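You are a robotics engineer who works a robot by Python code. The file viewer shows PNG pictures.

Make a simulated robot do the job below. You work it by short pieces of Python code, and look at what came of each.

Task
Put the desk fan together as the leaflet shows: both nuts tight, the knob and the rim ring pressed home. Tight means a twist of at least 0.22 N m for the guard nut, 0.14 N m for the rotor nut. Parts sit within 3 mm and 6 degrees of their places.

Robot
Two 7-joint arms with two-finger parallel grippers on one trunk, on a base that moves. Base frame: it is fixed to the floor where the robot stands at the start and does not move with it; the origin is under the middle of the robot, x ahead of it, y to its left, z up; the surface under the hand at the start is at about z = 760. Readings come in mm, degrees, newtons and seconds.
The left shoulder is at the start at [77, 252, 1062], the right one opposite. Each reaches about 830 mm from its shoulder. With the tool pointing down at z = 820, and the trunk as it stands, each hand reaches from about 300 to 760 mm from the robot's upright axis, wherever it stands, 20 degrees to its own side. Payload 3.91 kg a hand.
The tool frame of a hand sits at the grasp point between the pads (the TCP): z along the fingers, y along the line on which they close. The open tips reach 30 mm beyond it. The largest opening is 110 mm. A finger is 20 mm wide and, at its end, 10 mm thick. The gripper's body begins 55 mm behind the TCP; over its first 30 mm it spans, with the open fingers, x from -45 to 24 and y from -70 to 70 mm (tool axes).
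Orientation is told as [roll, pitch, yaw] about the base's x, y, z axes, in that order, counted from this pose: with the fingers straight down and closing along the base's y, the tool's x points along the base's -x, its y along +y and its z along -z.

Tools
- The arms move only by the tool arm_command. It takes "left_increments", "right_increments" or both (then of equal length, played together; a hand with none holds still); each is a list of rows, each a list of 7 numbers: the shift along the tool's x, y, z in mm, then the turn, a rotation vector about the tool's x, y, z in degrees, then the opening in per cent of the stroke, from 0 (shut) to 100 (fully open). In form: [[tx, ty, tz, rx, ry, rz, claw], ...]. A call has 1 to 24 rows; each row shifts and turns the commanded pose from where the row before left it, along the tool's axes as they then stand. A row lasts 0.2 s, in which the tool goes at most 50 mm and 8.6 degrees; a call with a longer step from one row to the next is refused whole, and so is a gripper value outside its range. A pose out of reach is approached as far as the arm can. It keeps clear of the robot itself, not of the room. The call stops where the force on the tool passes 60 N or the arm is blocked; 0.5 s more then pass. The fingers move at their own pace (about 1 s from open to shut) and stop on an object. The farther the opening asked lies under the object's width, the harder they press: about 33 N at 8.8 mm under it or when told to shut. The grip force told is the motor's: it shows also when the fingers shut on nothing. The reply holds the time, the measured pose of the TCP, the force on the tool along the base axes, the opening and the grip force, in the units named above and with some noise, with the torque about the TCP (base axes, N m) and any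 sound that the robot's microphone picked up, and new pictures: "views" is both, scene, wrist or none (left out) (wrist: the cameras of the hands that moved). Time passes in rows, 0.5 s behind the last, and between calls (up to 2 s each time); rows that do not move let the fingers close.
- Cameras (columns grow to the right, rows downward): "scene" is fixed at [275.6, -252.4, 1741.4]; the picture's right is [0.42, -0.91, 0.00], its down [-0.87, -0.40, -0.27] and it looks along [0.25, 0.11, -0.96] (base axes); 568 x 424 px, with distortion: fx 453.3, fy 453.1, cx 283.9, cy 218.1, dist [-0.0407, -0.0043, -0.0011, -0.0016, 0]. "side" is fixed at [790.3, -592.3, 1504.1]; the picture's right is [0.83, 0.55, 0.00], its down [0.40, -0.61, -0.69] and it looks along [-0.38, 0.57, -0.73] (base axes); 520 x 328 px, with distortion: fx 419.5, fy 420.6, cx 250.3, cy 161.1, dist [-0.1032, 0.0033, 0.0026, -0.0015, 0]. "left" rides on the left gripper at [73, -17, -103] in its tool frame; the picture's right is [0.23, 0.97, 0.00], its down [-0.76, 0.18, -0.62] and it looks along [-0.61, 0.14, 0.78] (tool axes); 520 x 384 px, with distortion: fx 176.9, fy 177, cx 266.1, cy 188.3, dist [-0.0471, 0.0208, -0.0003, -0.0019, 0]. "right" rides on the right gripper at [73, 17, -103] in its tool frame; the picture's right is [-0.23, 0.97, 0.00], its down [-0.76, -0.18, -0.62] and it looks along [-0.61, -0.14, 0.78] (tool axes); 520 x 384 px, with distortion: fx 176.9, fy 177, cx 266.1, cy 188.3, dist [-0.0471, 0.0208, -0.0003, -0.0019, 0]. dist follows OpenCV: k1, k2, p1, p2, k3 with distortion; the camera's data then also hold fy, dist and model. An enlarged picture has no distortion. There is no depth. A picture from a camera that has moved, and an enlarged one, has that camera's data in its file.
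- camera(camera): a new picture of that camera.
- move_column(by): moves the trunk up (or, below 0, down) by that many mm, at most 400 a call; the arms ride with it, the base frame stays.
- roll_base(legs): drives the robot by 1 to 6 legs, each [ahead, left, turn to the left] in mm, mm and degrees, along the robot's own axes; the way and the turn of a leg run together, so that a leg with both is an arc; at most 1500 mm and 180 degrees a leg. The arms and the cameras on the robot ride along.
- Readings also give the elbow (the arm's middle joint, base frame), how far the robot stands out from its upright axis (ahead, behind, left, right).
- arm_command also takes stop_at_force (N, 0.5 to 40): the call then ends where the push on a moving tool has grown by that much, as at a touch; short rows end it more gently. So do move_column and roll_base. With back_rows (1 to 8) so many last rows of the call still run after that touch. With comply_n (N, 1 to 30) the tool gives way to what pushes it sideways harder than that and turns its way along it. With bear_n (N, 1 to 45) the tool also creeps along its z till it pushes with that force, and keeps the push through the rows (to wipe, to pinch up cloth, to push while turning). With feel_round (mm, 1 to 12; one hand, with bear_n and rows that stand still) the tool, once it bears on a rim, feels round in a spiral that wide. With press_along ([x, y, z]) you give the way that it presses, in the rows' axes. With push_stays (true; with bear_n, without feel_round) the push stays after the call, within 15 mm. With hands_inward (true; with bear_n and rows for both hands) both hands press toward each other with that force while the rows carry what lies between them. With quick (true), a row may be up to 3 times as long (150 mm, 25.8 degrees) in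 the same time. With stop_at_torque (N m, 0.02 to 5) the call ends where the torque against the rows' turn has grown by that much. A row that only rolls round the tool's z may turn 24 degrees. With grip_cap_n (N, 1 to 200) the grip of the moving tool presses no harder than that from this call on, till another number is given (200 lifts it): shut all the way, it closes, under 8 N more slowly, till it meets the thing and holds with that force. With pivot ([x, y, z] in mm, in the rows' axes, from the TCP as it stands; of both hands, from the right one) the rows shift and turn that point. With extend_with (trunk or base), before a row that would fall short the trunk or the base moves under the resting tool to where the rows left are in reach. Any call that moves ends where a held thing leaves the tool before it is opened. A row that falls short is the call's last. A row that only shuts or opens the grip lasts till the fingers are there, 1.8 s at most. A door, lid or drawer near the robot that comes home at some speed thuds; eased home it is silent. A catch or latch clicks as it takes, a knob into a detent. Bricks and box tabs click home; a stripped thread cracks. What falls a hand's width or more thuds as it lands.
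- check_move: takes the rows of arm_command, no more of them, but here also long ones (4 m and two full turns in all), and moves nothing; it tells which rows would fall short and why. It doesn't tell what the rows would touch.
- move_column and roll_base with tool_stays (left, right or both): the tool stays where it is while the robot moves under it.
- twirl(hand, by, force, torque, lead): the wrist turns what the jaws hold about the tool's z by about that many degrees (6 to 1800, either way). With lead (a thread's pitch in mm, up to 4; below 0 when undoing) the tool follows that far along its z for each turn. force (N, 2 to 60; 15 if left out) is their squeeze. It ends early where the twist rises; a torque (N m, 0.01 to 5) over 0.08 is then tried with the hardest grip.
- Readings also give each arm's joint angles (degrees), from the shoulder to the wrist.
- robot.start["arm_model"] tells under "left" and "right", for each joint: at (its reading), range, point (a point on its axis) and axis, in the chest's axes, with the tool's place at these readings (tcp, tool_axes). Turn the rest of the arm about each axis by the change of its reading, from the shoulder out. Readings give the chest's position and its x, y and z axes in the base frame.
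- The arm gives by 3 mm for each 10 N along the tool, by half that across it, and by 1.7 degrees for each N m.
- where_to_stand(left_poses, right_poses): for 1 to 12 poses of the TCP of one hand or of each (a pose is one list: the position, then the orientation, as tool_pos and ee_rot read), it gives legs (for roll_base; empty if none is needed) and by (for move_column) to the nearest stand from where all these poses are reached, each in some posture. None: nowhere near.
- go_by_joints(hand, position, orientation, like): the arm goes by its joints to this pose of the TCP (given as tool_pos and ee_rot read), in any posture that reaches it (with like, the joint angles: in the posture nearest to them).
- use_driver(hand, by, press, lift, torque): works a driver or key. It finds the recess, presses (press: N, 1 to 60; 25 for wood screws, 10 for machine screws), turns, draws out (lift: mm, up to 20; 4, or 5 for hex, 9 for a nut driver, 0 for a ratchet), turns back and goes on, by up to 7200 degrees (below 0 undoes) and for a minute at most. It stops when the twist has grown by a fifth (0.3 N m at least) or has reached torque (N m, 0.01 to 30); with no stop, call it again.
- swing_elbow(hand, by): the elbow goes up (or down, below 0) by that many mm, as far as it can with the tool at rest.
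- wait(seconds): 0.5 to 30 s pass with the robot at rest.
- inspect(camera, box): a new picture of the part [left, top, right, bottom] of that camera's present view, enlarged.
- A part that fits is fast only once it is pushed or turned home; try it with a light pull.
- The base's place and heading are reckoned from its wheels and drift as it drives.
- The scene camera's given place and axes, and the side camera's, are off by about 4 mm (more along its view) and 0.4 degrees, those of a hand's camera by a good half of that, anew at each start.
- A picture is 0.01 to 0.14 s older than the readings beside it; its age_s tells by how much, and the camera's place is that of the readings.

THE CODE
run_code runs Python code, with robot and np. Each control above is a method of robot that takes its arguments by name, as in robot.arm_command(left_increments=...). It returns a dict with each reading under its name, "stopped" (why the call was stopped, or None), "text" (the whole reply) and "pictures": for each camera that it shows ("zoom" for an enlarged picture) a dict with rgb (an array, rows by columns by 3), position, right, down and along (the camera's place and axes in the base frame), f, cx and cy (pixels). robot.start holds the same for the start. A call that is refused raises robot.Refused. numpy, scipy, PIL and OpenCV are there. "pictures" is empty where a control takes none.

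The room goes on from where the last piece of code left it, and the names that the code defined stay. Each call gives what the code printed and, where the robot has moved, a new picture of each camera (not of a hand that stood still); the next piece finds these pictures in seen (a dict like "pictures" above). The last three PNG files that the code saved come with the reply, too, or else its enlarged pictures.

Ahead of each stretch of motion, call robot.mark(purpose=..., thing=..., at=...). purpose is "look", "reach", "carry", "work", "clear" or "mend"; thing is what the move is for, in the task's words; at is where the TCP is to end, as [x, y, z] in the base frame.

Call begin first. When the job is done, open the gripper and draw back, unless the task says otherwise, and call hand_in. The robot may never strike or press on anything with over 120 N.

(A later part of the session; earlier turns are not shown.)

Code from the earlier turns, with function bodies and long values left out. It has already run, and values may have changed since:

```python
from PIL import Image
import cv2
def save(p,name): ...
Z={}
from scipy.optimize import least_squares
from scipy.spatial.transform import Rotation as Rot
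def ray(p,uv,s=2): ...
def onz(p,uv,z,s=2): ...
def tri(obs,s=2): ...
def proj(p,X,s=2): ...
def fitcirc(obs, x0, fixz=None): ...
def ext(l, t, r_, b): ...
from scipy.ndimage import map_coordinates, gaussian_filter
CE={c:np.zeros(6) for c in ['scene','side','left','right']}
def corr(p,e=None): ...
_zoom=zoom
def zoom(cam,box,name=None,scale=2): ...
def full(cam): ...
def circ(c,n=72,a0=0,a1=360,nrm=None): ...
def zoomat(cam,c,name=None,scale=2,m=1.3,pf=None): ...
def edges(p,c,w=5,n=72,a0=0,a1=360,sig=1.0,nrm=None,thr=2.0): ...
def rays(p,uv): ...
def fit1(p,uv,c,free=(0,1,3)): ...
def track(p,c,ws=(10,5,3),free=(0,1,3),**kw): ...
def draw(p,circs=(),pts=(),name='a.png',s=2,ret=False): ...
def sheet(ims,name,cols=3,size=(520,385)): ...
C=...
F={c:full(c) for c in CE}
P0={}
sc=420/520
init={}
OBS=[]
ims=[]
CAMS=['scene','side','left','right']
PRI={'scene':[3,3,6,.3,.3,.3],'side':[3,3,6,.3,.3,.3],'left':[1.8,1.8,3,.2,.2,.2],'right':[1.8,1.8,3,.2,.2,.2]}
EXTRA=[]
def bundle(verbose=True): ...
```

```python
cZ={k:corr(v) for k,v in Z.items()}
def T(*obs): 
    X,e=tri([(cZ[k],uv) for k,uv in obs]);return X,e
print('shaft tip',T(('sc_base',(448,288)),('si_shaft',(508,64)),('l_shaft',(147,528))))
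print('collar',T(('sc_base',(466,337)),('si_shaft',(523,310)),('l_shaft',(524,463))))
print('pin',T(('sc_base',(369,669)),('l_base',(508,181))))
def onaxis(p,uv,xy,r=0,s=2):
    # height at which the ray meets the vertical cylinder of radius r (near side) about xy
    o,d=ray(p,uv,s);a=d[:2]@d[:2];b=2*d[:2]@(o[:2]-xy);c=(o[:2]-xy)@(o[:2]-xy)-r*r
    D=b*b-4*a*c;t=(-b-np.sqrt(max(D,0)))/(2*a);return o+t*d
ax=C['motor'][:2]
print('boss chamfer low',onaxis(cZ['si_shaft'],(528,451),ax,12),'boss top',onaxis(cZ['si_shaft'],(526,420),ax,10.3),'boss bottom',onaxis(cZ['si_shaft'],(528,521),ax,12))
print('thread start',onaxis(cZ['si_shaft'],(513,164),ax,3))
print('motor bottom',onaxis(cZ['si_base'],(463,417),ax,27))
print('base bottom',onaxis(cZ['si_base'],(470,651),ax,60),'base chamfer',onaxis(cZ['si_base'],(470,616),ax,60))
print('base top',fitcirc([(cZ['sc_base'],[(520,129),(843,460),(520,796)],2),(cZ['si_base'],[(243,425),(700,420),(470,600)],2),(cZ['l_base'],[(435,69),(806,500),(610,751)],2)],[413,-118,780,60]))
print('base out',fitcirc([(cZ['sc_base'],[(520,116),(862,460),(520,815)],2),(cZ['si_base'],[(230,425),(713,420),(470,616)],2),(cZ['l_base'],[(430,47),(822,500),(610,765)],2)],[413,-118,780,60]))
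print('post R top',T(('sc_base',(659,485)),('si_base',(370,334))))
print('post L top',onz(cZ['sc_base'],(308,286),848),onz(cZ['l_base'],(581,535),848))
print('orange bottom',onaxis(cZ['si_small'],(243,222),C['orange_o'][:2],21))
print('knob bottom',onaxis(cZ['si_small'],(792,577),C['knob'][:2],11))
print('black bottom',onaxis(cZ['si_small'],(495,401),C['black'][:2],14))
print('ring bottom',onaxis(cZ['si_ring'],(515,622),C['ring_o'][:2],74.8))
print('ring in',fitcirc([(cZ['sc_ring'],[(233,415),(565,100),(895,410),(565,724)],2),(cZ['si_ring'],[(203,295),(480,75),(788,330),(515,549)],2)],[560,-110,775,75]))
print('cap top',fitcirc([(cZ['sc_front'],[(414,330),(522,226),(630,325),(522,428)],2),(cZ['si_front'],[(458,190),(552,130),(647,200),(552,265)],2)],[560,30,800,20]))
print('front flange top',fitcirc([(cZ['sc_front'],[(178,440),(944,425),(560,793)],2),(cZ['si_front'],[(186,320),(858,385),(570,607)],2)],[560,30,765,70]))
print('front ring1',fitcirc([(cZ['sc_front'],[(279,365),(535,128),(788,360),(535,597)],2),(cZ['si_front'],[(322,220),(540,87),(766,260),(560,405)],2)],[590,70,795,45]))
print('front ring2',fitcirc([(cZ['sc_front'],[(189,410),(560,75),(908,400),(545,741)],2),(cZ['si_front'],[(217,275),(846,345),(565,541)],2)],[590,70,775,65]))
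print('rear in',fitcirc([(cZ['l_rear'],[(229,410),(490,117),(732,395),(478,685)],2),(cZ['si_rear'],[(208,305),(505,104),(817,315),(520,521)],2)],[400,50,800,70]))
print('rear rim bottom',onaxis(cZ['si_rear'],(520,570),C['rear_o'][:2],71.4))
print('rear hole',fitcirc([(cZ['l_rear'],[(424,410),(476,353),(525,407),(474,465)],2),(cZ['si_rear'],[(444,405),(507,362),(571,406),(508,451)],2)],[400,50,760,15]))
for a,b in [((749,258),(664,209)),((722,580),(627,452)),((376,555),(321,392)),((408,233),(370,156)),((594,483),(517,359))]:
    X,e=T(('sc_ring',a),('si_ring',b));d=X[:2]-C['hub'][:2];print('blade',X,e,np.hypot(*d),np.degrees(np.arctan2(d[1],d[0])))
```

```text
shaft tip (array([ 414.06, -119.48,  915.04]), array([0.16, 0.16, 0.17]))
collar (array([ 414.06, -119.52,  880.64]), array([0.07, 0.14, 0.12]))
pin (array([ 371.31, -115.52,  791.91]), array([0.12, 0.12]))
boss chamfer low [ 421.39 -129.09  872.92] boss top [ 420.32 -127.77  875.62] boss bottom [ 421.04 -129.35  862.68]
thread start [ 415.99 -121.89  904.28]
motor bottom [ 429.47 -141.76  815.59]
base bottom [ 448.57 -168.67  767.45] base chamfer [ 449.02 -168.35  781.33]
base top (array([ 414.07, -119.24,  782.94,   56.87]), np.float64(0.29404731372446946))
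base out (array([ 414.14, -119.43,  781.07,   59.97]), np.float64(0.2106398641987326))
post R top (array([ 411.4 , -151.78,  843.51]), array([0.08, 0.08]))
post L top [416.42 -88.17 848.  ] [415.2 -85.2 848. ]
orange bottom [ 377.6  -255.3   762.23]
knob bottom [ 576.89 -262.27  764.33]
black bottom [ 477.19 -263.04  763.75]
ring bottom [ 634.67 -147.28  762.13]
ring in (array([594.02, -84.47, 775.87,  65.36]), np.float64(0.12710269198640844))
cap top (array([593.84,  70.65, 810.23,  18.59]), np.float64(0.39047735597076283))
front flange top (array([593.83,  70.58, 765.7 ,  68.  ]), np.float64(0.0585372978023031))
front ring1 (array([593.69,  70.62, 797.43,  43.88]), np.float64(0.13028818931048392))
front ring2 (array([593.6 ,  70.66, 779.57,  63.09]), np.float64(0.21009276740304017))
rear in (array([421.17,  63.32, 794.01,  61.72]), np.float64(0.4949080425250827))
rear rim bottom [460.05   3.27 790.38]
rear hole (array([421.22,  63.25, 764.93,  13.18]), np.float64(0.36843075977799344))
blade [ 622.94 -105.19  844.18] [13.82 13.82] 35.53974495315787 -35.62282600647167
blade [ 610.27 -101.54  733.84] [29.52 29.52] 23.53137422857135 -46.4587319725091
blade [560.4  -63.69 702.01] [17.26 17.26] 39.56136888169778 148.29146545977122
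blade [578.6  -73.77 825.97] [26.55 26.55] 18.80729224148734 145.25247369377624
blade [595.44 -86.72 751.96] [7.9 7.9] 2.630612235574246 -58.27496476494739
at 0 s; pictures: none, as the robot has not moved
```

```python
for a,b in [((749,258),(627,452)),((722,580),(321,392)),((376,555),(370,156)),((408,233),(664,209)),((652,374),(517,359)),((594,483),(418,288))]:
    X,e=T(('sc_ring',a),('si_ring',b));d=X[:2]-C['hub'][:2];print('blade',X,e,np.hypot(*d),np.degrees(np.arctan2(d[1],d[0])))
R0=np.diag([-1.,1,-1])
def RofE(e): return Rot.from_euler('xyz',e,degrees=True).as_matrix()@R0
def EofR(R): return Rot.from_matrix(R@R0.T).as_euler('xyz',degrees=True)
# check with camera
print(RofE(robot.start['right_ee_rot']))
S=dict(robot.start)
CMD={h:[np.array(S[h+'_tool_pos'],float),RofE(S[h+'_ee_rot']),100.] for h in('left','right')}
def rows_from(p,R,path):
    rows=[]
    for q,Q,g in path:
        rows.append(list(R.T@(q-p))+list(Rot.from_matrix(R.T@Q).as_rotvec(degrees=True))+[float(g)])
        p,R=q,Q
    return [[float(v) for v in r] for r in rows]
def chk(h,poses):
    p,R,g=CMD[h]
    rows=rows_from(p,R,[(np.array(q,float),RofE(e),g) for q,e in poses])
    r=robot.check_move(**{h+'_increments':rows});print(r['text'])
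chk('right',[([565,-253,850],[0,-18,0]),([562,-253,795],[0,-18,0]),([540,-240,850],[0,-18,0]),([350,-200,860],[0,-18,0]),([362,-115,850],[0,-18,-5]),([362,-115,817],[0,-18,-5])])
print(RofE([0,-18,0]))
```

```text
blade [ 637.67 -104.71  776.36] [0.04 0.04] 48.074027795552865 -24.88350372812242
blade [ 574.18 -127.67  775.92] [0.05 0.05] 47.535449811581124 -114.71419441272288
blade [550.53 -64.2  776.12] [0.11 0.11] 48.018398229028584 155.01065972619512
blade [614.24 -40.84 776.56] [0.08 0.08] 48.086397635154924 65.18256055695178
blade [606.58 -97.76 778.54] [0.09 0.09] 18.25098778318512 -46.647042779540214
blade [580.03 -97.21 783.76] [0.81 0.81] 18.93918910278727 -137.7721125547281
[[-1.  0. -0.]
 [ 0.  1.  0.]
 [ 0.  0. -1.]]
right hand would fall short: row 4, 5 (row 4: joint 4 at its end (1 is at the shoulder); short by 36.0 mm and 0.0 degrees; another posture of the arm reaches the last pose; with extend_with the robot looks for a place from which the rows are in reach)
[[-0.95  0.    0.31]
 [ 0.    1.    0.  ]
 [-0.31  0.   -0.95]]
at 0 s; pictures: scene, side
```

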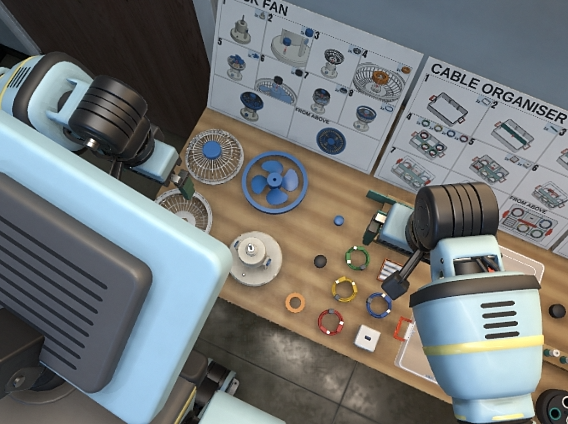

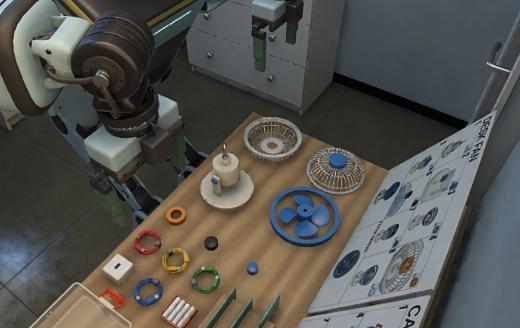

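```python
from scipy.interpolate import PchipInterpolator, CubicSpline
from scipy.spatial.transform import Slerp
GR={'left':100.,'right':100.}
def upd(r):
    for k,v in r.items():
        if k not in('pictures','text'): S[k]=v
    return r
def pose(h): return np.array(S[h+'_tool_pos'],float),RofE(S[h+'_ee_rot'])
def dense(p0,R0_,wps,rad=40):
    # polyline with rounded corners; wps: (pos, euler or matrix or None)
    P=[p0]+[np.array(w[0],float) for w in wps]
    Rs=[R0_]
    for w in wps: Rs.append(Rs[-1] if w[1] is None else (RofE(w[1]) if np.ndim(w[1])==1 else w[1]))
    sl=Slerp(np.arange(len(P)),Rot.from_matrix(np.array(Rs)))
    pts=[];us=[]
    L=[max(np.linalg.norm(P[i+1]-P[i]),1e-6) for i in range(len(P)-1)]
    rr=[0]+[min(rad,L[i-1]*(.5 if i>1 else .8),L[i]*(.5 if i<len(L)-1 else .8)) for i in range(1,len(P)-1)]+[0]
    for i in range(len(L)):
        a=rr[i]/L[i];b=1-rr[i+1]/L[i]
        for t in np.linspace(a,b,40,endpoint=(i==len(L)-1)):
            pts.append(P[i]+t*(P[i+1]-P[i]));us.append(i+t)
        if i<len(L)-1:
            A=P[i]+b*(P[i+1]-P[i]);c=rr[i+1]/L[i+1];B=P[i+1]+c*(P[i+2]-P[i+1])
            for t in np.linspace(0,1,30,endpoint=False):
                pts.append((1-t)**2*A+2*t*(1-t)*P[i+1]+t*t*B);us.append((1-t)**2*(i+b)+2*t*(1-t)*(i+1)+t*t*(i+1+c))
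    return np.array(pts),np.clip(np.array(us),0,len(P)-1),sl
def plan(h,wps,g=None,v=42,w=7.5,rad=40,n=None,gfrom=0.0,ramp=2.0,start=None):
    p0,Ra=start or pose(h);pts,us,sl=dense(p0,Ra,wps,rad);Rr=sl(us)
    ds=np.maximum(np.linalg.norm(np.diff(pts,axis=0),axis=1)/v,np.degrees((Rr[:-1].inv()*Rr[1:]).magnitude())/w)+1e-9
    s=np.r_[0,np.cumsum(ds)];tot=s[-1]
    def prof(n):
        k=np.arange(n)+.5;return np.minimum(1,np.minimum(k,n-k)/ramp)
    if n is None:
        n=1
        while prof(n).sum()<tot: n+=1
    pr=prof(n);ss=np.cumsum(pr)/pr.sum()*tot
    g=GR[h] if g is None else g
    path=[]
    for i,x in enumerate(ss):
        q=np.array([np.interp(x,s,pts[:,k]) for k in range(3)]);u=np.interp(x,s,us)
        path.append((q,sl(u).as_matrix(),g if (i+1)/n>gfrom else GR[h]))
    return rows_from(p0,Ra,path)
def show(r,hands):
    print('t',r.get('clock'),'stopped:',r['stopped'])
    for h in hands:
        print(h,'pos',r[h+'_tool_pos'],'rot',r[h+'_ee_rot'],'F',r[h+'_force'],'T',r[h+'_ft_torque'],'w',r[h+'_gripper_width'],'gf',r[h+'_grip_force'],'q',r[h+'_joint angles'])
    known=('clock','left_','right_','trunk travel','robot x','stands out','chest ')
    for l in r['text'].split('\n'):
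        if not l.startswith(known): print('  >',l)
def cmd(left=None,right=None,**kw):
    a={}
    if left is not None and right is not None:
        n=max(len(left),len(right))
        left=left+[[0,0,0,0,0,0,left[-1][6]]]*(n-len(left));right=right+[[0,0,0,0,0,0,right[-1][6]]]*(n-len(right))
    if left is not None: a['left_increments']=left
    if right is not None: a['right_increments']=right
    r=upd(robot.arm_command(**a,**kw))
    if left is not None: GR['left']=left[-1][6]
    if right is not None: GR['right']=right[-1][6]
    show(r,[h for h,x in(('left',left),('right',right)) if x is not None]);return r
def still(h,n=1,g=None): return [[0,0,0,0,0,0,GR[h] if g is None else g] for _ in range(n)]
def check(h,rows): print(len(rows),'rows:',robot.check_move(**{h+'_increments':rows})['text'])
def pct(mm): return mm/110*100
def tcp_for(pt,e,along):
    # TCP that puts the point 'along' mm down the tool's z at pt
    return np.array(pt,float)-RofE(e)[:,2]*along
Ek=[0,-12,-5]
kg=tcp_for([571,-253,770],Ek,25.4);print(kg)
kp=tcp_for([371.3,-115.5,770+22.3],Ek,25.4);print(kp)
chk('right',[(kg+[0,0,45],Ek),(kg,Ek),(kg+[-20,0,45],Ek),([370,-215,845],Ek),(kp+[-5,-30,25],Ek),(kp+[0,0,20],Ek),(kp,Ek)])
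chk('right',[([365,-238.6,850],[0,0,0]),([365,-238.6,794],[0,0,0]),([365,-238.6,850],[0,0,0]),([400,-220,965],[0,0,0]),([414,-119.5,965],[0,0,0]),([414,-119.5,900],[0,0,0])])
chk('left',[([421,130,850],[0,0,0]),([421,130,818],[0,0,0]),([421,130,990],[0,0,0]),([414,-53,990],[0,0,0]),([414,-53,919],[0,0,0])])
```

```text
[ 565.74 -252.54  794.84]
[ 366.04 -115.04  817.14]
every row is in reach
every row is in reach
every row is in reach
at 0 s; pictures: scene, side
```

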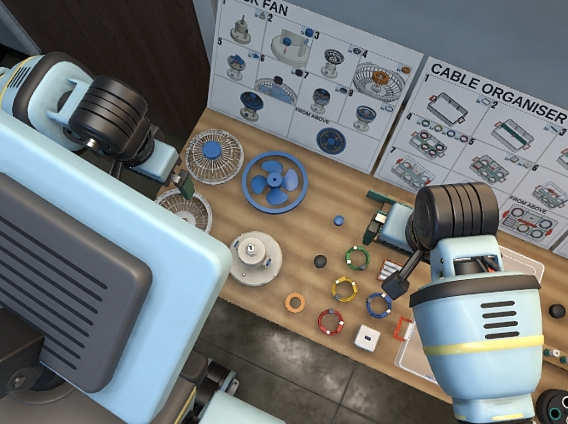

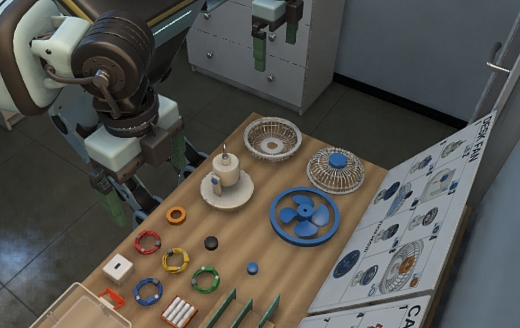

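```python
robot.mark(purpose='reach',thing='knob',at=[float(x) for x in kg])
rows=plan('right',[(kg+[-5,-5,110],Ek),(kg+[0,0,40],Ek)],g=pct(42),rad=60)
print(len(rows))
r=cmd(right=rows)
print(r['text'])
```

```text
9
t 3.0 stopped: None
right pos [565.5, -253.1, 833.3] rot [-0.1, -12.3, -4.8] F [-0.4, 0.3, 0.3] T [-0.01, 0.02, -0.02] w 42.5 gf 0.1 q [-36.5, 138.9, 52.0, 101.6, 90.2, -58.5, 63.0]
  > right joints allow a turn about the tool's z of: [110.0, -230.0]
clock: 3.0
left_tool_pos: [429.1, 48.2, 1065.7]
left_ee_rot: [0.0, 0.0, 0.0]
left_force: [-1.0, 0.0, -0.2]
left_ft_torque: [0.0, 0.01, 0.01]
left_gripper_width: 110.0
left_grip_force: 0.1
left_joint angles: [131.2, 17.8, -66.9, 102.0, -75.0, 113.0, -91.0]
left_elbow: [396.3, 326.3, 1125.5]
right_tool_pos: [565.5, -253.1, 833.3]
right_ee_rot: [-0.1, -12.3, -4.8]
right_force: [-0.4, 0.3, 0.3]
right_ft_torque: [-0.01, 0.02, -0.02]
right_gripper_width: 42.5
right_grip_force: 0.1
right_joint angles: [-36.5, 138.9, 52.0, 101.6, 90.2, -58.5, 63.0]
right_elbow: [330.5, -454.3, 1146.1]
right joints allow a turn about the tool's z of: [110.0, -230.0]
trunk travel left (down, up): [-325.0, 189.0]
robot x, y, heading: [0.1, -1.2, -0.3]
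stands out: [599.0, 311.0, 394.0, 533.0]
chest position: [59.7, -0.8, 1076.6]
chest axes: [[0.8474, 0.0, -0.5309], [0.0, 1.0, 0.0], [0.5309, 0.0, 0.8474]]
at 3 s; pictures: scene, right, side
```

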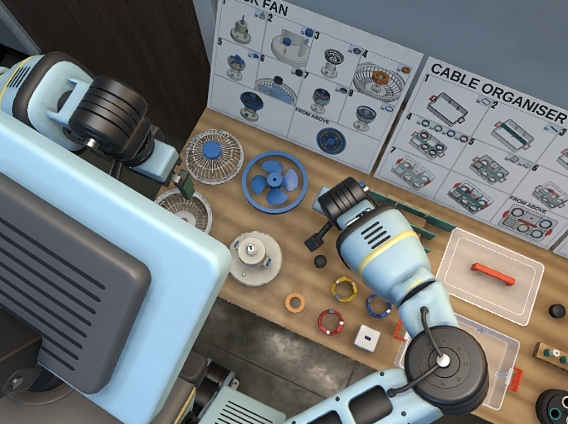

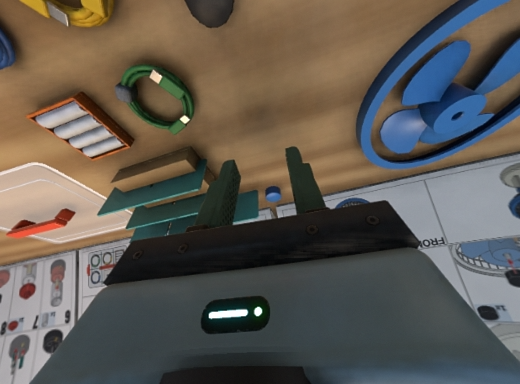

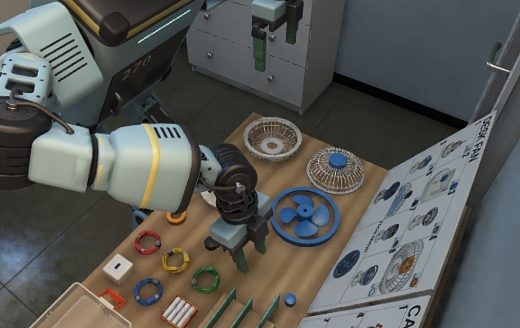

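```python
p1=zoom('side',[195,225,345,320],'a.png')
p2=zoom('right',[190,120,350,240],'b.png')
p3=zoom('scene',[290,160,420,260],'c.png')
print(proj(corr(p1),C['knob'][:3]),proj(corr(p2),C['knob'][:3]),proj(corr(p3),C['knob'][:3]))
print(rows)
```

```text
[[398.9  285.13]] [[472.1  134.88]] [[432.79 504.37]]
[[-4.000723988686942, 4.938751037659095, 8.279645568400227, 0.028737930312034005, -0.56175702208449, 0.230883715993721, 38.18181818181819], [-11.698276301943602, 14.876492075068564, 24.94767684493797, 0.08621379093610142, -1.6852710662534582, 0.692651147981158, 38.18181818181819], [-14.37196856327958, 20.066855862864205, 33.67434001043724, 0.1149517212481352, -2.2470280883379425, 0.9235348639748774, 38.18181818181819], [-12.715696003905126, 20.35326075514047, 34.16502907232656, 0.11495172124813514, -2.247028088337946, 0.9235348639748765, 38.18181818181819], [-11.037062254442732, 20.61370283398278, 34.58976542284138, 0.11495172124813523, -2.2470280883379425, 0.9235348639748774, 38.18181818181819], [-7.186884907309084, 18.102381401808447, 36.84605216247851, 0.15902515549241364, -3.108557116534341, 1.277625717576216, 38.18181818181819], [0.2807366861376038, 11.542762152297549, 40.036429351615965, 0.0, 0.0, 0.0, 38.18181818181819], [3.4670759554647312, 3.9593208652971406, 30.839032163128714, 0.0, 0.0, 0.0, 38.18181818181819], [1.4995919490888887, 0.8036169958581109, 10.298300126807835, 0.0, 0.0, 0.0, 38.18181818181819]]
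at 3 s; pictures: a.png, b.png, c.png
```

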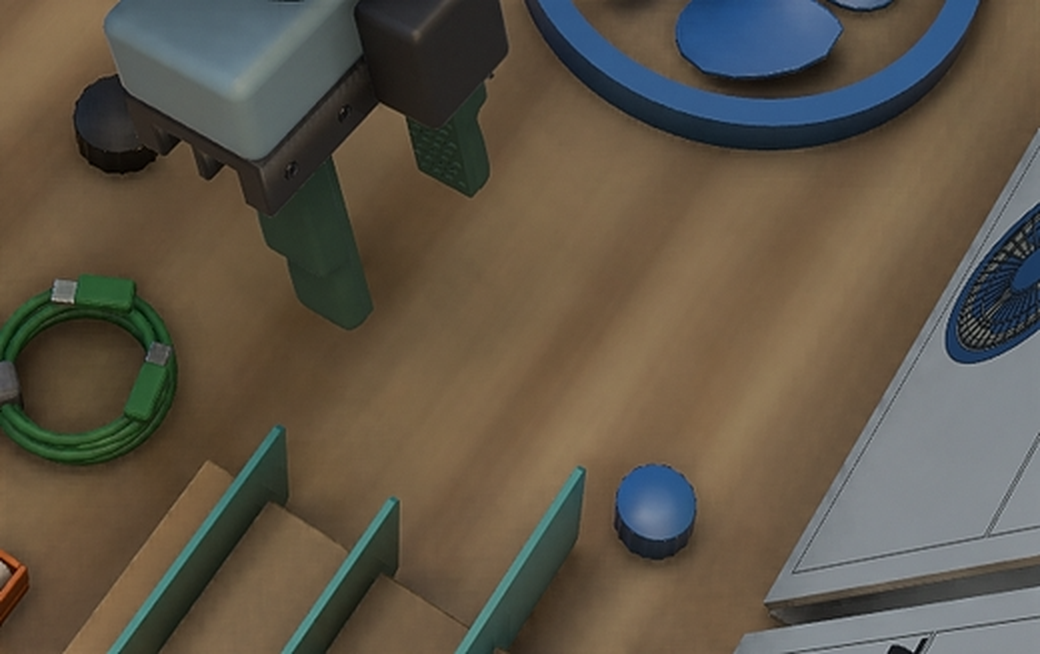

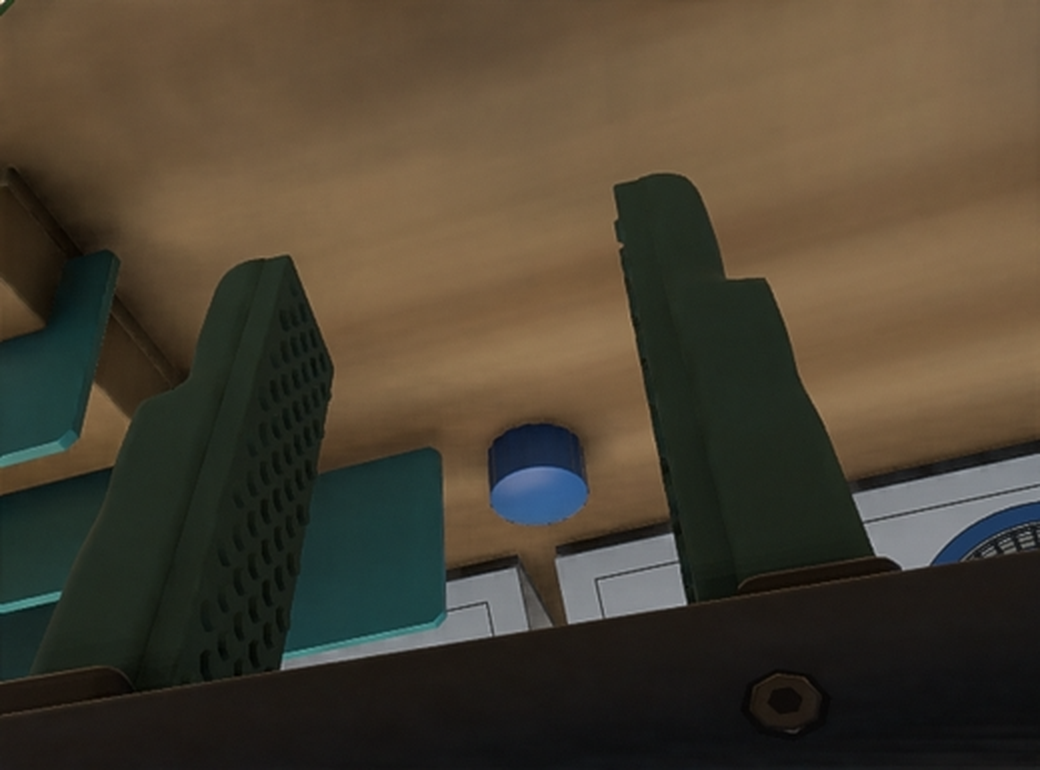

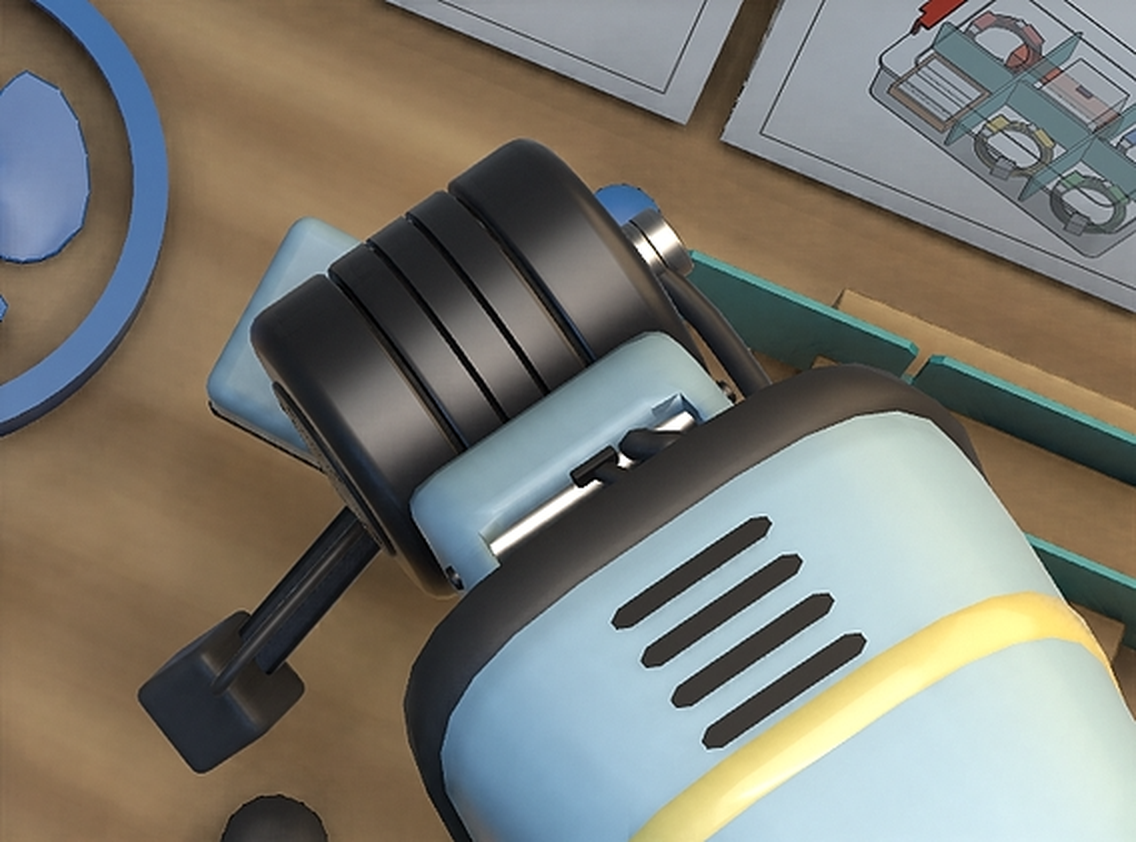

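```python
X,e=tri([(corr(p1),(656,502)),(corr(p2),(540,496))]);print(X,e)
C['knob2']=np.r_[X,10.74]
ims=[]
for cam in ['side','right']:
    p=zoomat(cam,C['knob2'],m=1.8);c,uv=track(p,C['knob2']);print(cam,c);OBS.append(('knob2',p,uv));ims.append(draw(p,[c],[uv],ret=True))
for k,cam in [('ring_o','right'),('hub','right'),('hub','scene'),('motor','scene'),('black','scene')]:
    p=zoomat(cam,C[k],m=1.6 if C[k][3]<40 else 1.1);c,uv=track(p,C[k],ws=(8,4,3));print(k,cam,c,C[k]);ims.append(draw(p,[c],[uv],ret=True))
    if cam=='right': OBS.append((k,p,uv))
sheet(ims,'a.png',4,(420,311))
print('divider corner',tri([(corr(p1),(583,467)),(corr(p2),(442,622))]),'low',tri([(corr(p1),(577,535)),(corr(p2),(438,449))]))
print('div2',tri([(corr(p1),(396,498)),(corr(p2),(72,446))]))
print('leaflet corner',tri([(corr(p1),(766,603)),(corr(p2),(556,556)),(corr(p3),(686,124))]))
EXTRA.append(lambda Cx:(Cx['knob2'][2]-Cx['knob'][2])/.1)
bundle()
```

```text
[ 665.31 -268.66  774.65] [0.22 0.22]
side [ 665.49 -268.95  774.65   10.7 ]
right [ 665.9  -268.76  774.65   10.78]
ring_o right [593.41 -84.89 775.81  74.32] [593.96 -84.52 775.81  74.83]
hub right [593.85 -84.05 787.53  16.97] [594.06 -84.49 787.53  16.99]
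hub scene [594.03 -84.51 787.53  16.99] [594.06 -84.49 787.53  16.99]
motor scene [ 414.14 -119.53  861.74   26.96] [ 414.12 -119.54  861.74   26.98]
black scene [ 468.94 -251.56  775.13   13.8 ] [ 469.15 -251.58  775.13   13.68]
divider corner (array([ 650.79, -287.  ,  810.25]), array([0.02, 0.02])) low (array([ 650.54, -286.34,  767.63]), array([0.53, 0.53]))
div2 (array([ 602.73, -325.26,  797.1 ]), array([12.7, 12.7]))
leaflet corner (array([ 702.53, -274.01,  766.55]), array([0.36, 0.26, 0.39]))
scene [ 0.33  1.3  -2.72 -0.02  0.03  0.04] +- [1.91 1.61 1.89 0.08 0.11 0.1 ]
side [ 0.41  2.3  -3.88 -0.05  0.05 -0.03] +- [1.51 1.61 1.39 0.07 0.08 0.07]
left [-0.76 -0.26  2.03  0.03 -0.06  0.09] +- [1.29 1.21 1.54 0.13 0.1  0.1 ]
right [ 1.69 -0.23 -2.17  0.06  0.38  0.15] +- [1.21 1.27 1.41 0.06 0.06 0.08]
black [ 469.5  -251.44  774.14   13.7 ] +- [1.34 1.21 1.32 0.04]
hub [594.64 -84.03 786.45  17.02] +- [1.29 1.21 1.28 0.04]
knob [ 571.53 -252.84  773.77   10.76] +- [1.27 1.2  1.31 0.03]
knob2 [ 666.18 -268.92  773.79   10.76] +- [1.22 1.21 1.3  0.05]
motor [ 414.43 -119.17  860.89   27.03] +- [1.37 1.18 1.28 0.05]
orange_o [ 364.99 -238.48  773.64   20.76] +- [1.44 1.24 1.34 0.06]
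rear_o [421.75  63.89 796.1   71.52] +- [1.47 1.3  1.36 0.15]
rear_p [421.8   63.89 763.99  29.  ] +- [1.48 1.32 1.4  0.07]
ring_o [594.55 -84.03 774.6   74.97] +- [1.29 1.22 1.29 0.13]
rms [0.06, 0.05, 0.08, 0.04, 0.04, 0.03, 0.04, 0.05, 0.09, 0.05, 0.19, 0.19, 0.07, 0.03, 0.07, 0.04, 0.09, 0.09, 0.09, 0.11, 0.14, 0.13, 0.16, 0.14, 0.08, 0.05, 0.06, 0.04]
pose noise [0.05 0.08 0.05 0.02 0.02 0.03]
at 3 s; pictures: a.png
```

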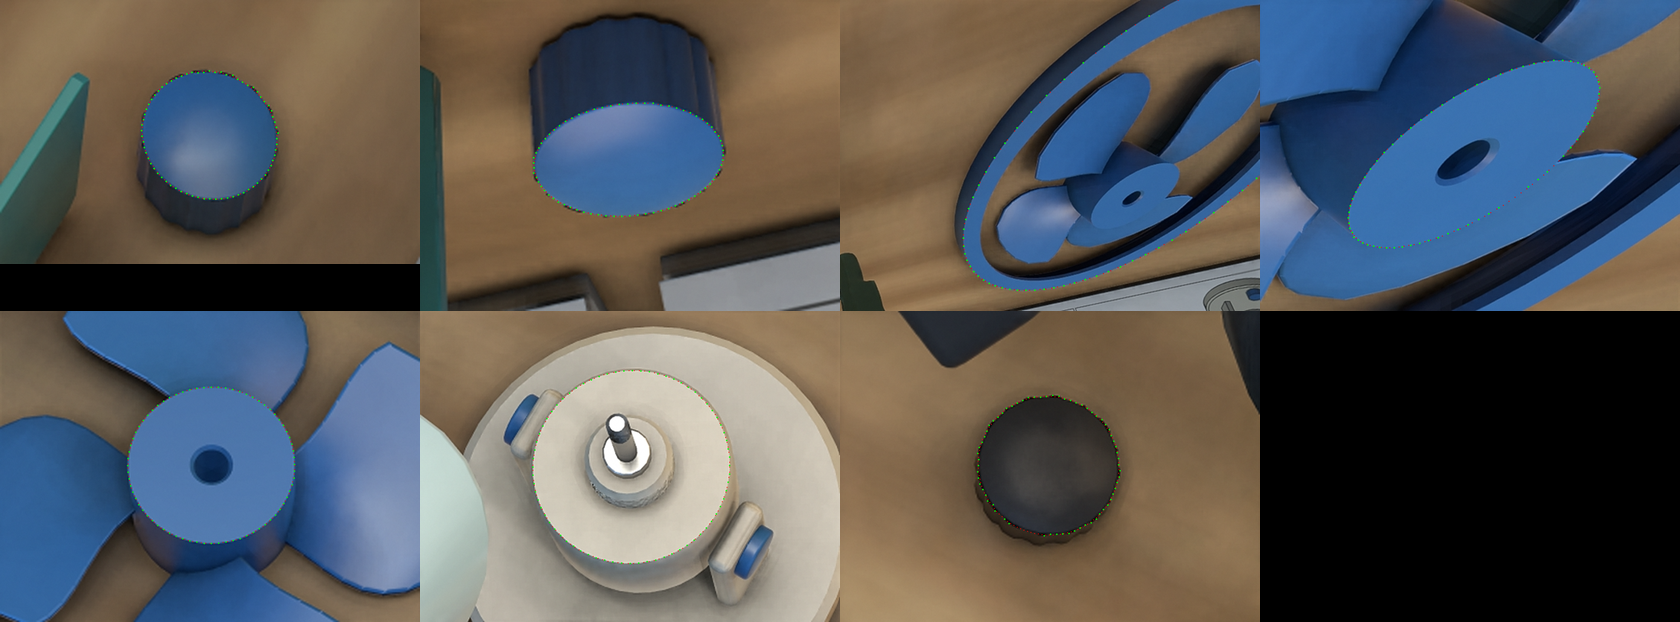

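```python
q1=zoom('scene',[360,40,520,200],'a.png')
q2=zoom('side',[300,200,500,328],'b.png')
Rt=pose('right')
def to_tool(h,X): p,R=pose(h);return (np.asarray(X)-p)@R
# finger outline on its +x face (x=+10 in tool axes)
def on_toolplane(h,p,uv,axis,val,s=2):
    o,d=ray(corr(p),uv,s);P,R=pose(h);o=(o-P)@R;d=d@R
    return o+d*(val-o[axis])/d[axis]
for uv in [(614,185),(660,173),(700,200),(723,278),(765,279),(802,388),(874,555),(688,600),(290,255),(240,263),(190,380),(142,402),(105,505),(35,672),(165,685)]:
    print(uv,on_toolplane('right',p2,uv,0,10))
print(on_toolplane('right',p2,(333,372),0,-10))
print('tipcorner',to_tool('right',tri([(corr(p1),(472,197)),(corr(p1),(472,197.01))])[0]) if 0 else '')
```

```text
(614, 185) [10.   20.19 26.24]
(660, 173) [10.   26.17 26.84]
(700, 200) [10.   29.88 17.59]
(723, 278) [10.   29.61 -0.71]
(765, 279) [10.   33.74 -2.54]
(802, 388) [ 10.    33.34 -22.06]
(874, 555) [ 10.    33.99 -44.08]
(688, 600) [ 10.    19.48 -45.62]
(290, 255) [ 10.   -23.3   25.95]
(240, 263) [ 10.   -30.47  26.71]
(190, 380) [ 10.   -31.75   0.12]
(142, 402) [ 10.   -37.03  -2.51]
(105, 505) [ 10.   -36.49 -20.28]
(35, 672) [ 10.   -36.83 -41.89]
(165, 685) [ 10.   -23.81 -45.76]
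[-10.   -23.98  26.93]
tipcorner
at 3 s; pictures: a.png, b.png
```

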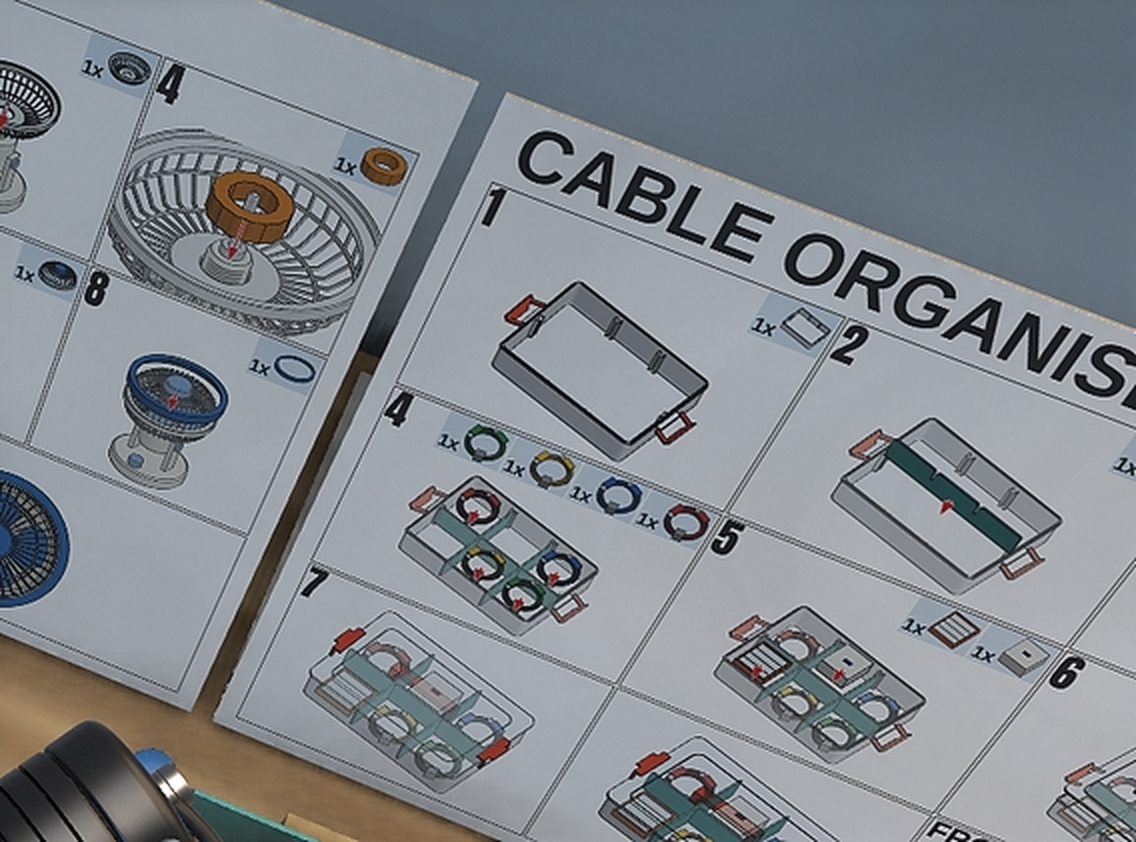

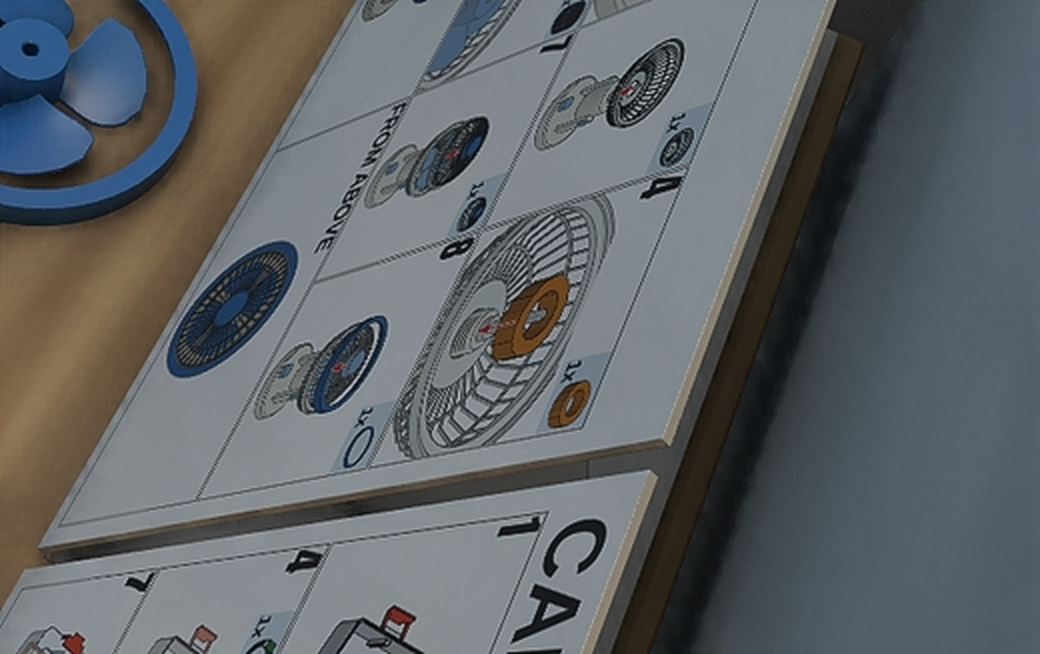

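```python
A_=tri([(corr(q1),(478,80)),(corr(q2),(664,441))]);B_=tri([(corr(q1),(193,711)),(corr(q2),(39,547))]);print(A_,B_)
print(tri([(corr(q1),(506,93)),(corr(q2),(648,471))]),tri([(corr(q1),(214,719)),(corr(q2),(22,570))]))
d=A_[0]-B_[0];print('lean',np.degrees(np.arctan2(d[0],d[2])))
def fingerpts(w): return np.array([[x,s*(w/2+t),z] for s in(-1,1) for x in(10,-10) for t,z in[(0,30),(10,30),(0,0),(0,-30)]])
def mark_tool(p,P,R,pts,s=2,box=None):
    im=cv2.resize(np.asarray(p['rgb']).astype(np.uint8),None,fx=s,fy=s,interpolation=cv2.INTER_CUBIC)
    im=np.clip((im/255.)**.6*255,0,255).astype(np.uint8)
    for u in proj(corr(p),pts@R.T+P,s): cv2.circle(im,(int(round(u[0])),int(round(u[1]))),2,(255,0,0),-1)
    return im
la=zoom('left',[140,120,220,180]);lb=zoom('left',[305,150,385,210])
ims=[mark_tool(la,*pose('left'),fingerpts(110),1),mark_tool(lb,*pose('left'),fingerpts(110),1)]
ra=zoom('right',[200,145,270,197]);rb=zoom('right',[260,135,330,187])
ims+=[mark_tool(ra,*pose('right'),fingerpts(42.5),1),mark_tool(rb,*pose('right'),fingerpts(42.5),1)]
im=mark_tool(F['right'],np.array(robot.start['right_tool_pos']),RofE(robot.start['right_ee_rot']),fingerpts(110),6)
ims+=[im[155*6:155*6+385,150*6:150*6+520],im[125*6:125*6+385,305*6:305*6+520]]
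sheet(ims,'a.png',2)
```

```text
(array([ 854.57, -273.42, 1025.73]), array([0.92, 0.92])) (array([ 703.03, -274.71,  768.19]), array([0.24, 0.24]))
(array([ 853.42, -284.18, 1026.22]), array([0.75, 0.75])) (array([ 702.53, -285.33,  768.57]), array([0.72, 0.72]))
lean 30.47234482813164
at 3 s; pictures: a.png
```

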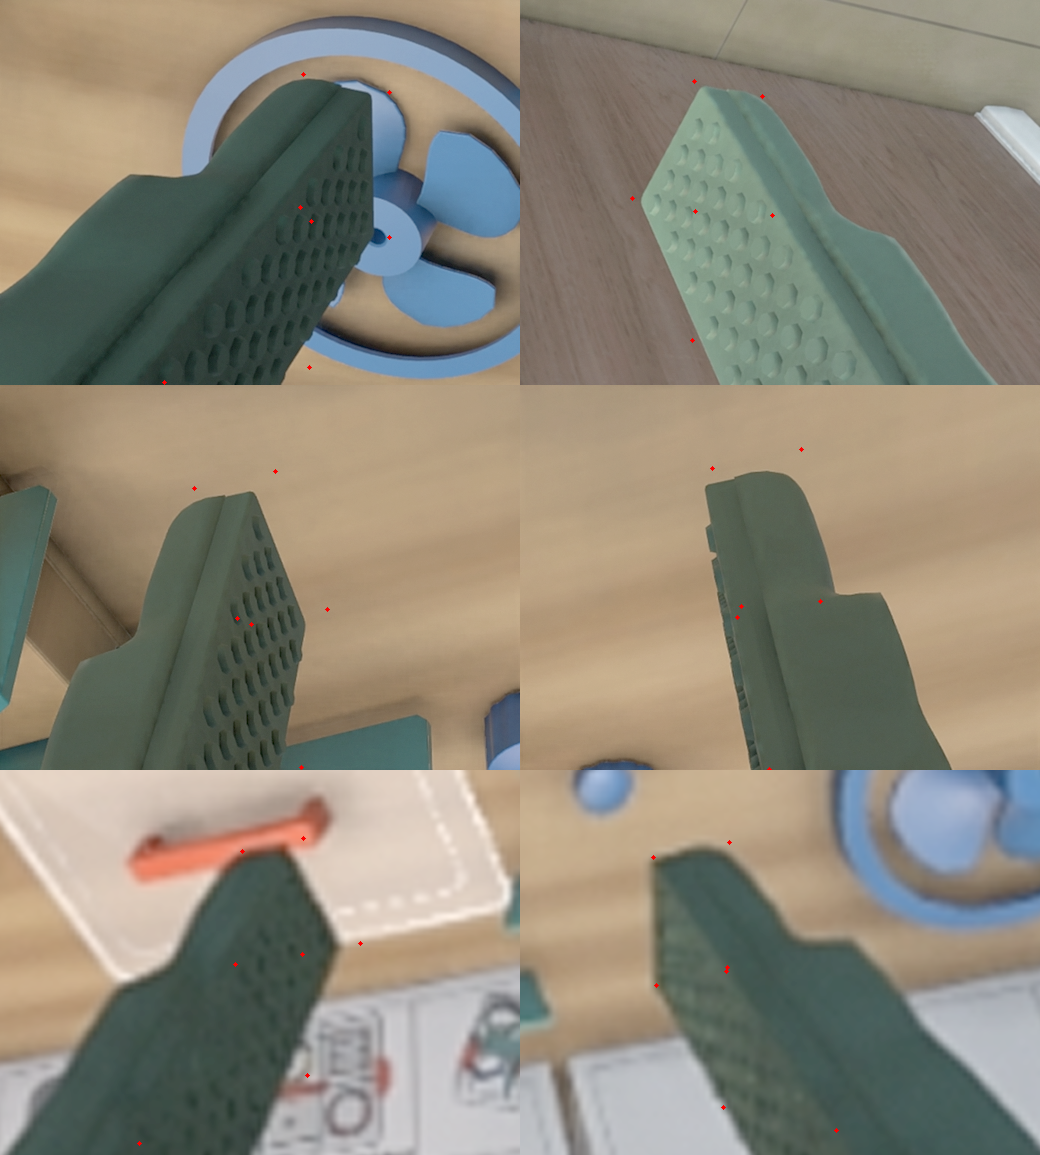

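```python
def camtool(p,P,R):
    q=dict(p);q['position']=(np.array(p['position'])-P)@R
    for k in('right','down','along'): q[k]=np.array(p[k])@R
    return q
PL=pose('left');PR=pose('right');PR0=(np.array(robot.start['right_tool_pos']),RofE(robot.start['right_ee_rot']))
for p,PP in[(la,PL),(ra,PR),(F['right'],PR0),(F['left'],PL)]:
    q=camtool(p,*PP);print(q['position'],np.round(q['along']*1000),np.round(q['right']*1000))
f6=lambda u,v:((u+.5)/6-.5,(v+.5)/6-.5)
FOB=[(camtool(la,*PL),(370,94),1,-1,110,.15),(camtool(la,*PL),(373,228),-1,-1,110,.15),(camtool(lb,*PL),(182,87),1,1,110,.15),(camtool(lb,*PL),(121,200),-1,1,110,.15),
 (camtool(ra,*PR),(254,106),1,-1,42.5,.2),(camtool(ra,*PR),(305,240),-1,-1,42.5,.2),(camtool(rb,*PR),(186,101),1,1,42.5,.2),
 (camtool(F['right'],*PR0),f6(288+900,80+930),1,-1,110,.4),(camtool(F['right'],*PR0),f6(337+900,172+930),-1,-1,110,.4),(camtool(F['right'],*PR0),f6(133+1830,89+750),1,1,110,.4),(camtool(F['right'],*PR0),f6(136+1830,214+750),-1,1,110,.4)]
FG=np.array([9.5,.5,29.5])
def bundle(verbose=True):
    global FG
    keys=sorted({o[0] for o in OBS});ki={k:i for i,k in enumerate(keys)}
    hand=[i for i,o in enumerate(OBS) if o[1]['cam'] in('left','right')];hi={j:i for i,j in enumerate(hand)}
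    x0=np.r_[np.concatenate([CE[c] for c in CAMS]),np.concatenate([C[k] for k in keys]),FG,np.zeros(6*len(hand))]
    n0=24+4*len(keys)+3
    pre=[]
    for k,p,uv in OBS:
        R=np.c_[p['right'],p['down'],p['along']].astype(float);U,_,Vt=np.linalg.svd(R)
        uv=uv[::max(1,len(uv)//30)]
        pre.append((np.array(p['position'],float),U@Vt,np.c_[(uv[:,0]-p['cx'])/p['f'],(uv[:,1]-p['cy'])/p['f'],np.ones(len(uv))]))
    ps=np.array([.15,.15,.15,.04,.04,.04])
    def fres(x):
        g=x[n0-3:n0];out=[]
        for p,uv,sx,sy,w,sg in FOB:
            q=corr(p,x[6*CAMS.index(p['cam']):][:6]);X=np.array([sx*g[0],sy*(w/2+g[1]),g[2]])
            out.append((proj(q,X,1)[0]-uv)/p['f']*150/(sg+.15))
        return np.concatenate(out)
    def one(x,j):
        k,p,_=OBS[j];o,R,xy=pre[j];e=x[6*CAMS.index(p['cam']):][:6]
        if j in hi: e=e+x[n0+6*hi[j]:][:6]
        c=x[24+4*ki[k]:][:4]
        o=o+R@e[:3];d=xy@(R@Rot.from_rotvec(np.radians(e[3:])).as_matrix()).T
        X=o+d*((c[2]-o[2])/d[:,2])[:,None]
        r=(np.hypot(X[:,0]-c[0],X[:,1]-c[1])-c[3])/.35
        return r/np.sqrt(np.sqrt(1+r*r))
    def rest(x):
        out=[x[6*i:6*i+6]/PRI[c] for i,c in enumerate(CAMS)]
        out.append((x[n0-3:n0]-[9.7,.5,29.6])/[.7,.5,.6])
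        Cx={k:x[24+4*ki[k]:][:4] for k in keys}
        for f in EXTRA: out.append(np.atleast_1d(f(Cx)))
        return np.concatenate(out)
    def res(x): return np.concatenate([one(x,j) for j in range(len(OBS))]+[fres(x),rest(x),(x[n0:].reshape(-1,6)/ps).ravel()])
    def jac(x):
        blocks=[]
        def blk(f,idx):
            f0=f(x);J=np.zeros((len(f0),len(x)))
            for i in idx:
                y=x.copy();y[i]+=1e-4;J[:,i]=(f(y)-f0)/1e-4
            blocks.append(J)
        for j,(k,p,_) in enumerate(OBS):
            a=6*CAMS.index(p['cam']);idx=list(range(a,a+6))+list(range(24+4*ki[k],28+4*ki[k]))
            if j in hi: idx+=list(range(n0+6*hi[j],n0+6*hi[j]+6))
            blk(lambda y:one(y,j),idx)
        blk(fres,list(range(12,24))+[n0-3,n0-2,n0-1]);blk(rest,range(n0))
        blocks.append(np.c_[np.zeros((6*len(hand),n0)),np.diag(np.tile(1/ps,len(hand)))])
        return np.vstack(blocks)
    r=least_squares(res,x0,jac,max_nfev=30)
    cov=np.linalg.inv(r.jac.T@r.jac);sd=np.sqrt(np.diag(cov));FG=r.x[n0-3:n0].copy()
    for i,c in enumerate(CAMS):
        CE[c]=r.x[6*i:6*i+6].copy()
        if verbose: print(c,CE[c],'+-',sd[6*i:6*i+6])
    for k in keys:
        C[k]=r.x[24+4*ki[k]:][:4].copy()
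        if verbose: print(k,C[k],'+-',sd[24+4*ki[k]:][:4])
    if verbose:
        print('rms',[round(float(np.sqrt(np.mean(one(r.x,j)**2))*.35),2) for j in range(len(OBS))])
        print('finger',FG,np.abs(fres(r.x)).max(),'pose noise',np.abs(r.x[n0:].reshape(-1,6)).max(0))
bundle()
div=tri([(corr(p1),(583,467)),(corr(p2),(442,622))])[0];print('div',div)
def handpts(w):
    pts=[]
    for s in(-1,1):
        for z in np.arange(-55,30.1,2.5):
            t=10 if z>0 else 14
            for x in np.linspace(-10,10,9):
                for y in np.linspace(w/2,w/2+t,6): pts.append([x,s*y,z])
    for z in(-55,-85):
        for x in(-45,24):
            for y in np.linspace(-70,70,15): pts.append([x,y,z])
    return np.array(pts)
for yaw in(20,30,35,40,45,50,55):
    e=[0,-12,yaw];P=tcp_for(C['knob2'][:3]-[0,0,4.7],e,25.4);W=handpts(34)@RofE(e).T+P
    dd=np.linalg.norm(np.c_[np.maximum(np.abs(W[:,0]-div[0])-1.5,0),np.maximum(W[:,1]-div[1],0),np.maximum(W[:,2]-div[2],0)],axis=1).min()
    n=np.array([-np.cos(np.radians(30.3)),0,np.sin(np.radians(30.3))])
    print(yaw,'divider',round(dd,1),'board',round(((W-[702.5,0,767.5])@n).min(),1))
```

```text
[  72.4  -16.6 -102.8] [-607.  141.  782.] [228. 974.   1.]
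[  74.33   16.85 -103.95] [-607. -143.  782.] [-228.  974.    2.]
[  75.78   17.68 -102.74] [-610. -144.  780.] [-227.  974.    2.]
[  72.5  -16.7 -102.9] [-607.  141.  782.] [228. 974.   1.]
scene [ 0.1   0.96 -0.03  0.01  0.    0.08] +- [1.65 1.35 1.19 0.08 0.1  0.08]
side [ 1.37  2.93 -1.66 -0.04  0.07 -0.02] +- [1.11 1.26 0.96 0.06 0.07 0.06]
left [-0.44 -0.25  4.08  0.04 -0.02  0.13] +- [0.26 0.47 0.74 0.09 0.07 0.07]
right [ 3.3  -1.51 -0.8   0.01  0.34  0.23] +- [0.21 0.43 0.82 0.05 0.05 0.06]
black [ 470.29 -250.05  772.76   13.69] +- [0.54 0.28 0.82 0.04]
hub [595.4  -82.9  785.19  17.  ] +- [0.6  0.3  0.77 0.04]
knob [ 572.22 -251.49  772.38   10.74] +- [0.58 0.26 0.77 0.03]
knob2 [ 666.78 -267.56  772.39   10.75] +- [0.64 0.29 0.76 0.05]
motor [ 415.35 -117.98  859.54   26.99] +- [0.52 0.28 0.81 0.04]
orange_o [ 365.9  -237.06  772.27   20.74] +- [0.54 0.34 0.86 0.06]
rear_o [422.77  64.86 794.9   71.45] +- [0.61 0.42 0.88 0.1 ]
rear_p [422.82  64.89 762.81  28.97] +- [0.62 0.44 0.92 0.06]
ring_o [595.31 -82.88 773.34  74.89] +- [0.6  0.3  0.77 0.09]
rms [0.06, 0.05, 0.09, 0.04, 0.04, 0.03, 0.04, 0.05, 0.08, 0.06, 0.19, 0.19, 0.07, 0.03, 0.06, 0.04, 0.09, 0.09, 0.09, 0.11, 0.14, 0.13, 0.17, 0.14, 0.08, 0.05, 0.06, 0.03]
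finger [ 9.3   0.77 29.28] 2.3884958550245137 pose noise [0.04 0.07 0.07 0.02 0.03 0.03]
div [ 651.94 -285.78  807.87]
20 divider 1.6 board 13.0
30 divider 5.6 board 10.0
35 divider 7.7 board 8.8
40 divider 9.8 board 7.6
45 divider 12.0 board 6.7
50 divider 14.2 board 5.9
55 divider 15.1 board 5.3
at 3 s; pictures: none, as the robot has not moved
```

```python
print(robot.start['pictures']['right']['position'],F['right']['position'],robot.start['right_tool_pos'],robot.start['right_ee_rot'])
print(robot.start['pictures']['left']['position'],F['left']['position'],la['position'])
print(r['pictures'].keys(), seen.keys())
for nm,p in [('seen',seen.get('right')),('p2',p2),('ra',ra),('rb',rb)]:
    if p is not None: print(nm,p['position'],np.round(np.array(p['along'])*1e4),camtool(p,*PR)['position'],p['age_s'])
rr=robot.camera(camera='right');print(rr.keys(),rr['text']);print(rr['pictures']['right']['position'])
print(robot.check_move(right_increments=[[0,0,0,0,0,0,38]]).keys())
```

```text
[ 399.3 -346.7 1186. ] [ 399.3 -346.7 1186. ] [474.9, -364.2, 1083.1] [0.1, 0.1, 0.0]
[ 356.6   31.5 1168.6] [ 356.6   31.5 1168.6] [ 356.7   31.6 1168.5]
dict_keys([]) dict_keys(['scene', 'right', 'left', 'side'])
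seen [ 472.5 -228.2  919. ] [ 7445. -2077. -6345.] [  74.33   16.85 -103.95] 0.022
p2 [ 472.5 -228.2  919. ] [ 7445. -2077. -6345.] [  74.33   16.85 -103.95] 0.022
ra [ 472.5 -228.2  919. ] [ 7445. -2077. -6345.] [  74.33   16.85 -103.95] 0.022
rb [ 472.5 -228.2  919. ] [ 7445. -2077. -6345.] [  74.33   16.85 -103.95] 0.022
dict_keys(['stopped', 'text', 'taken', 'pictures']) taken
[ 472.5 -228.2  919. ]
dict_keys(['stopped', 'text', 'every row is in reach', 'pictures'])
at 3 s; pictures: scene, side
```

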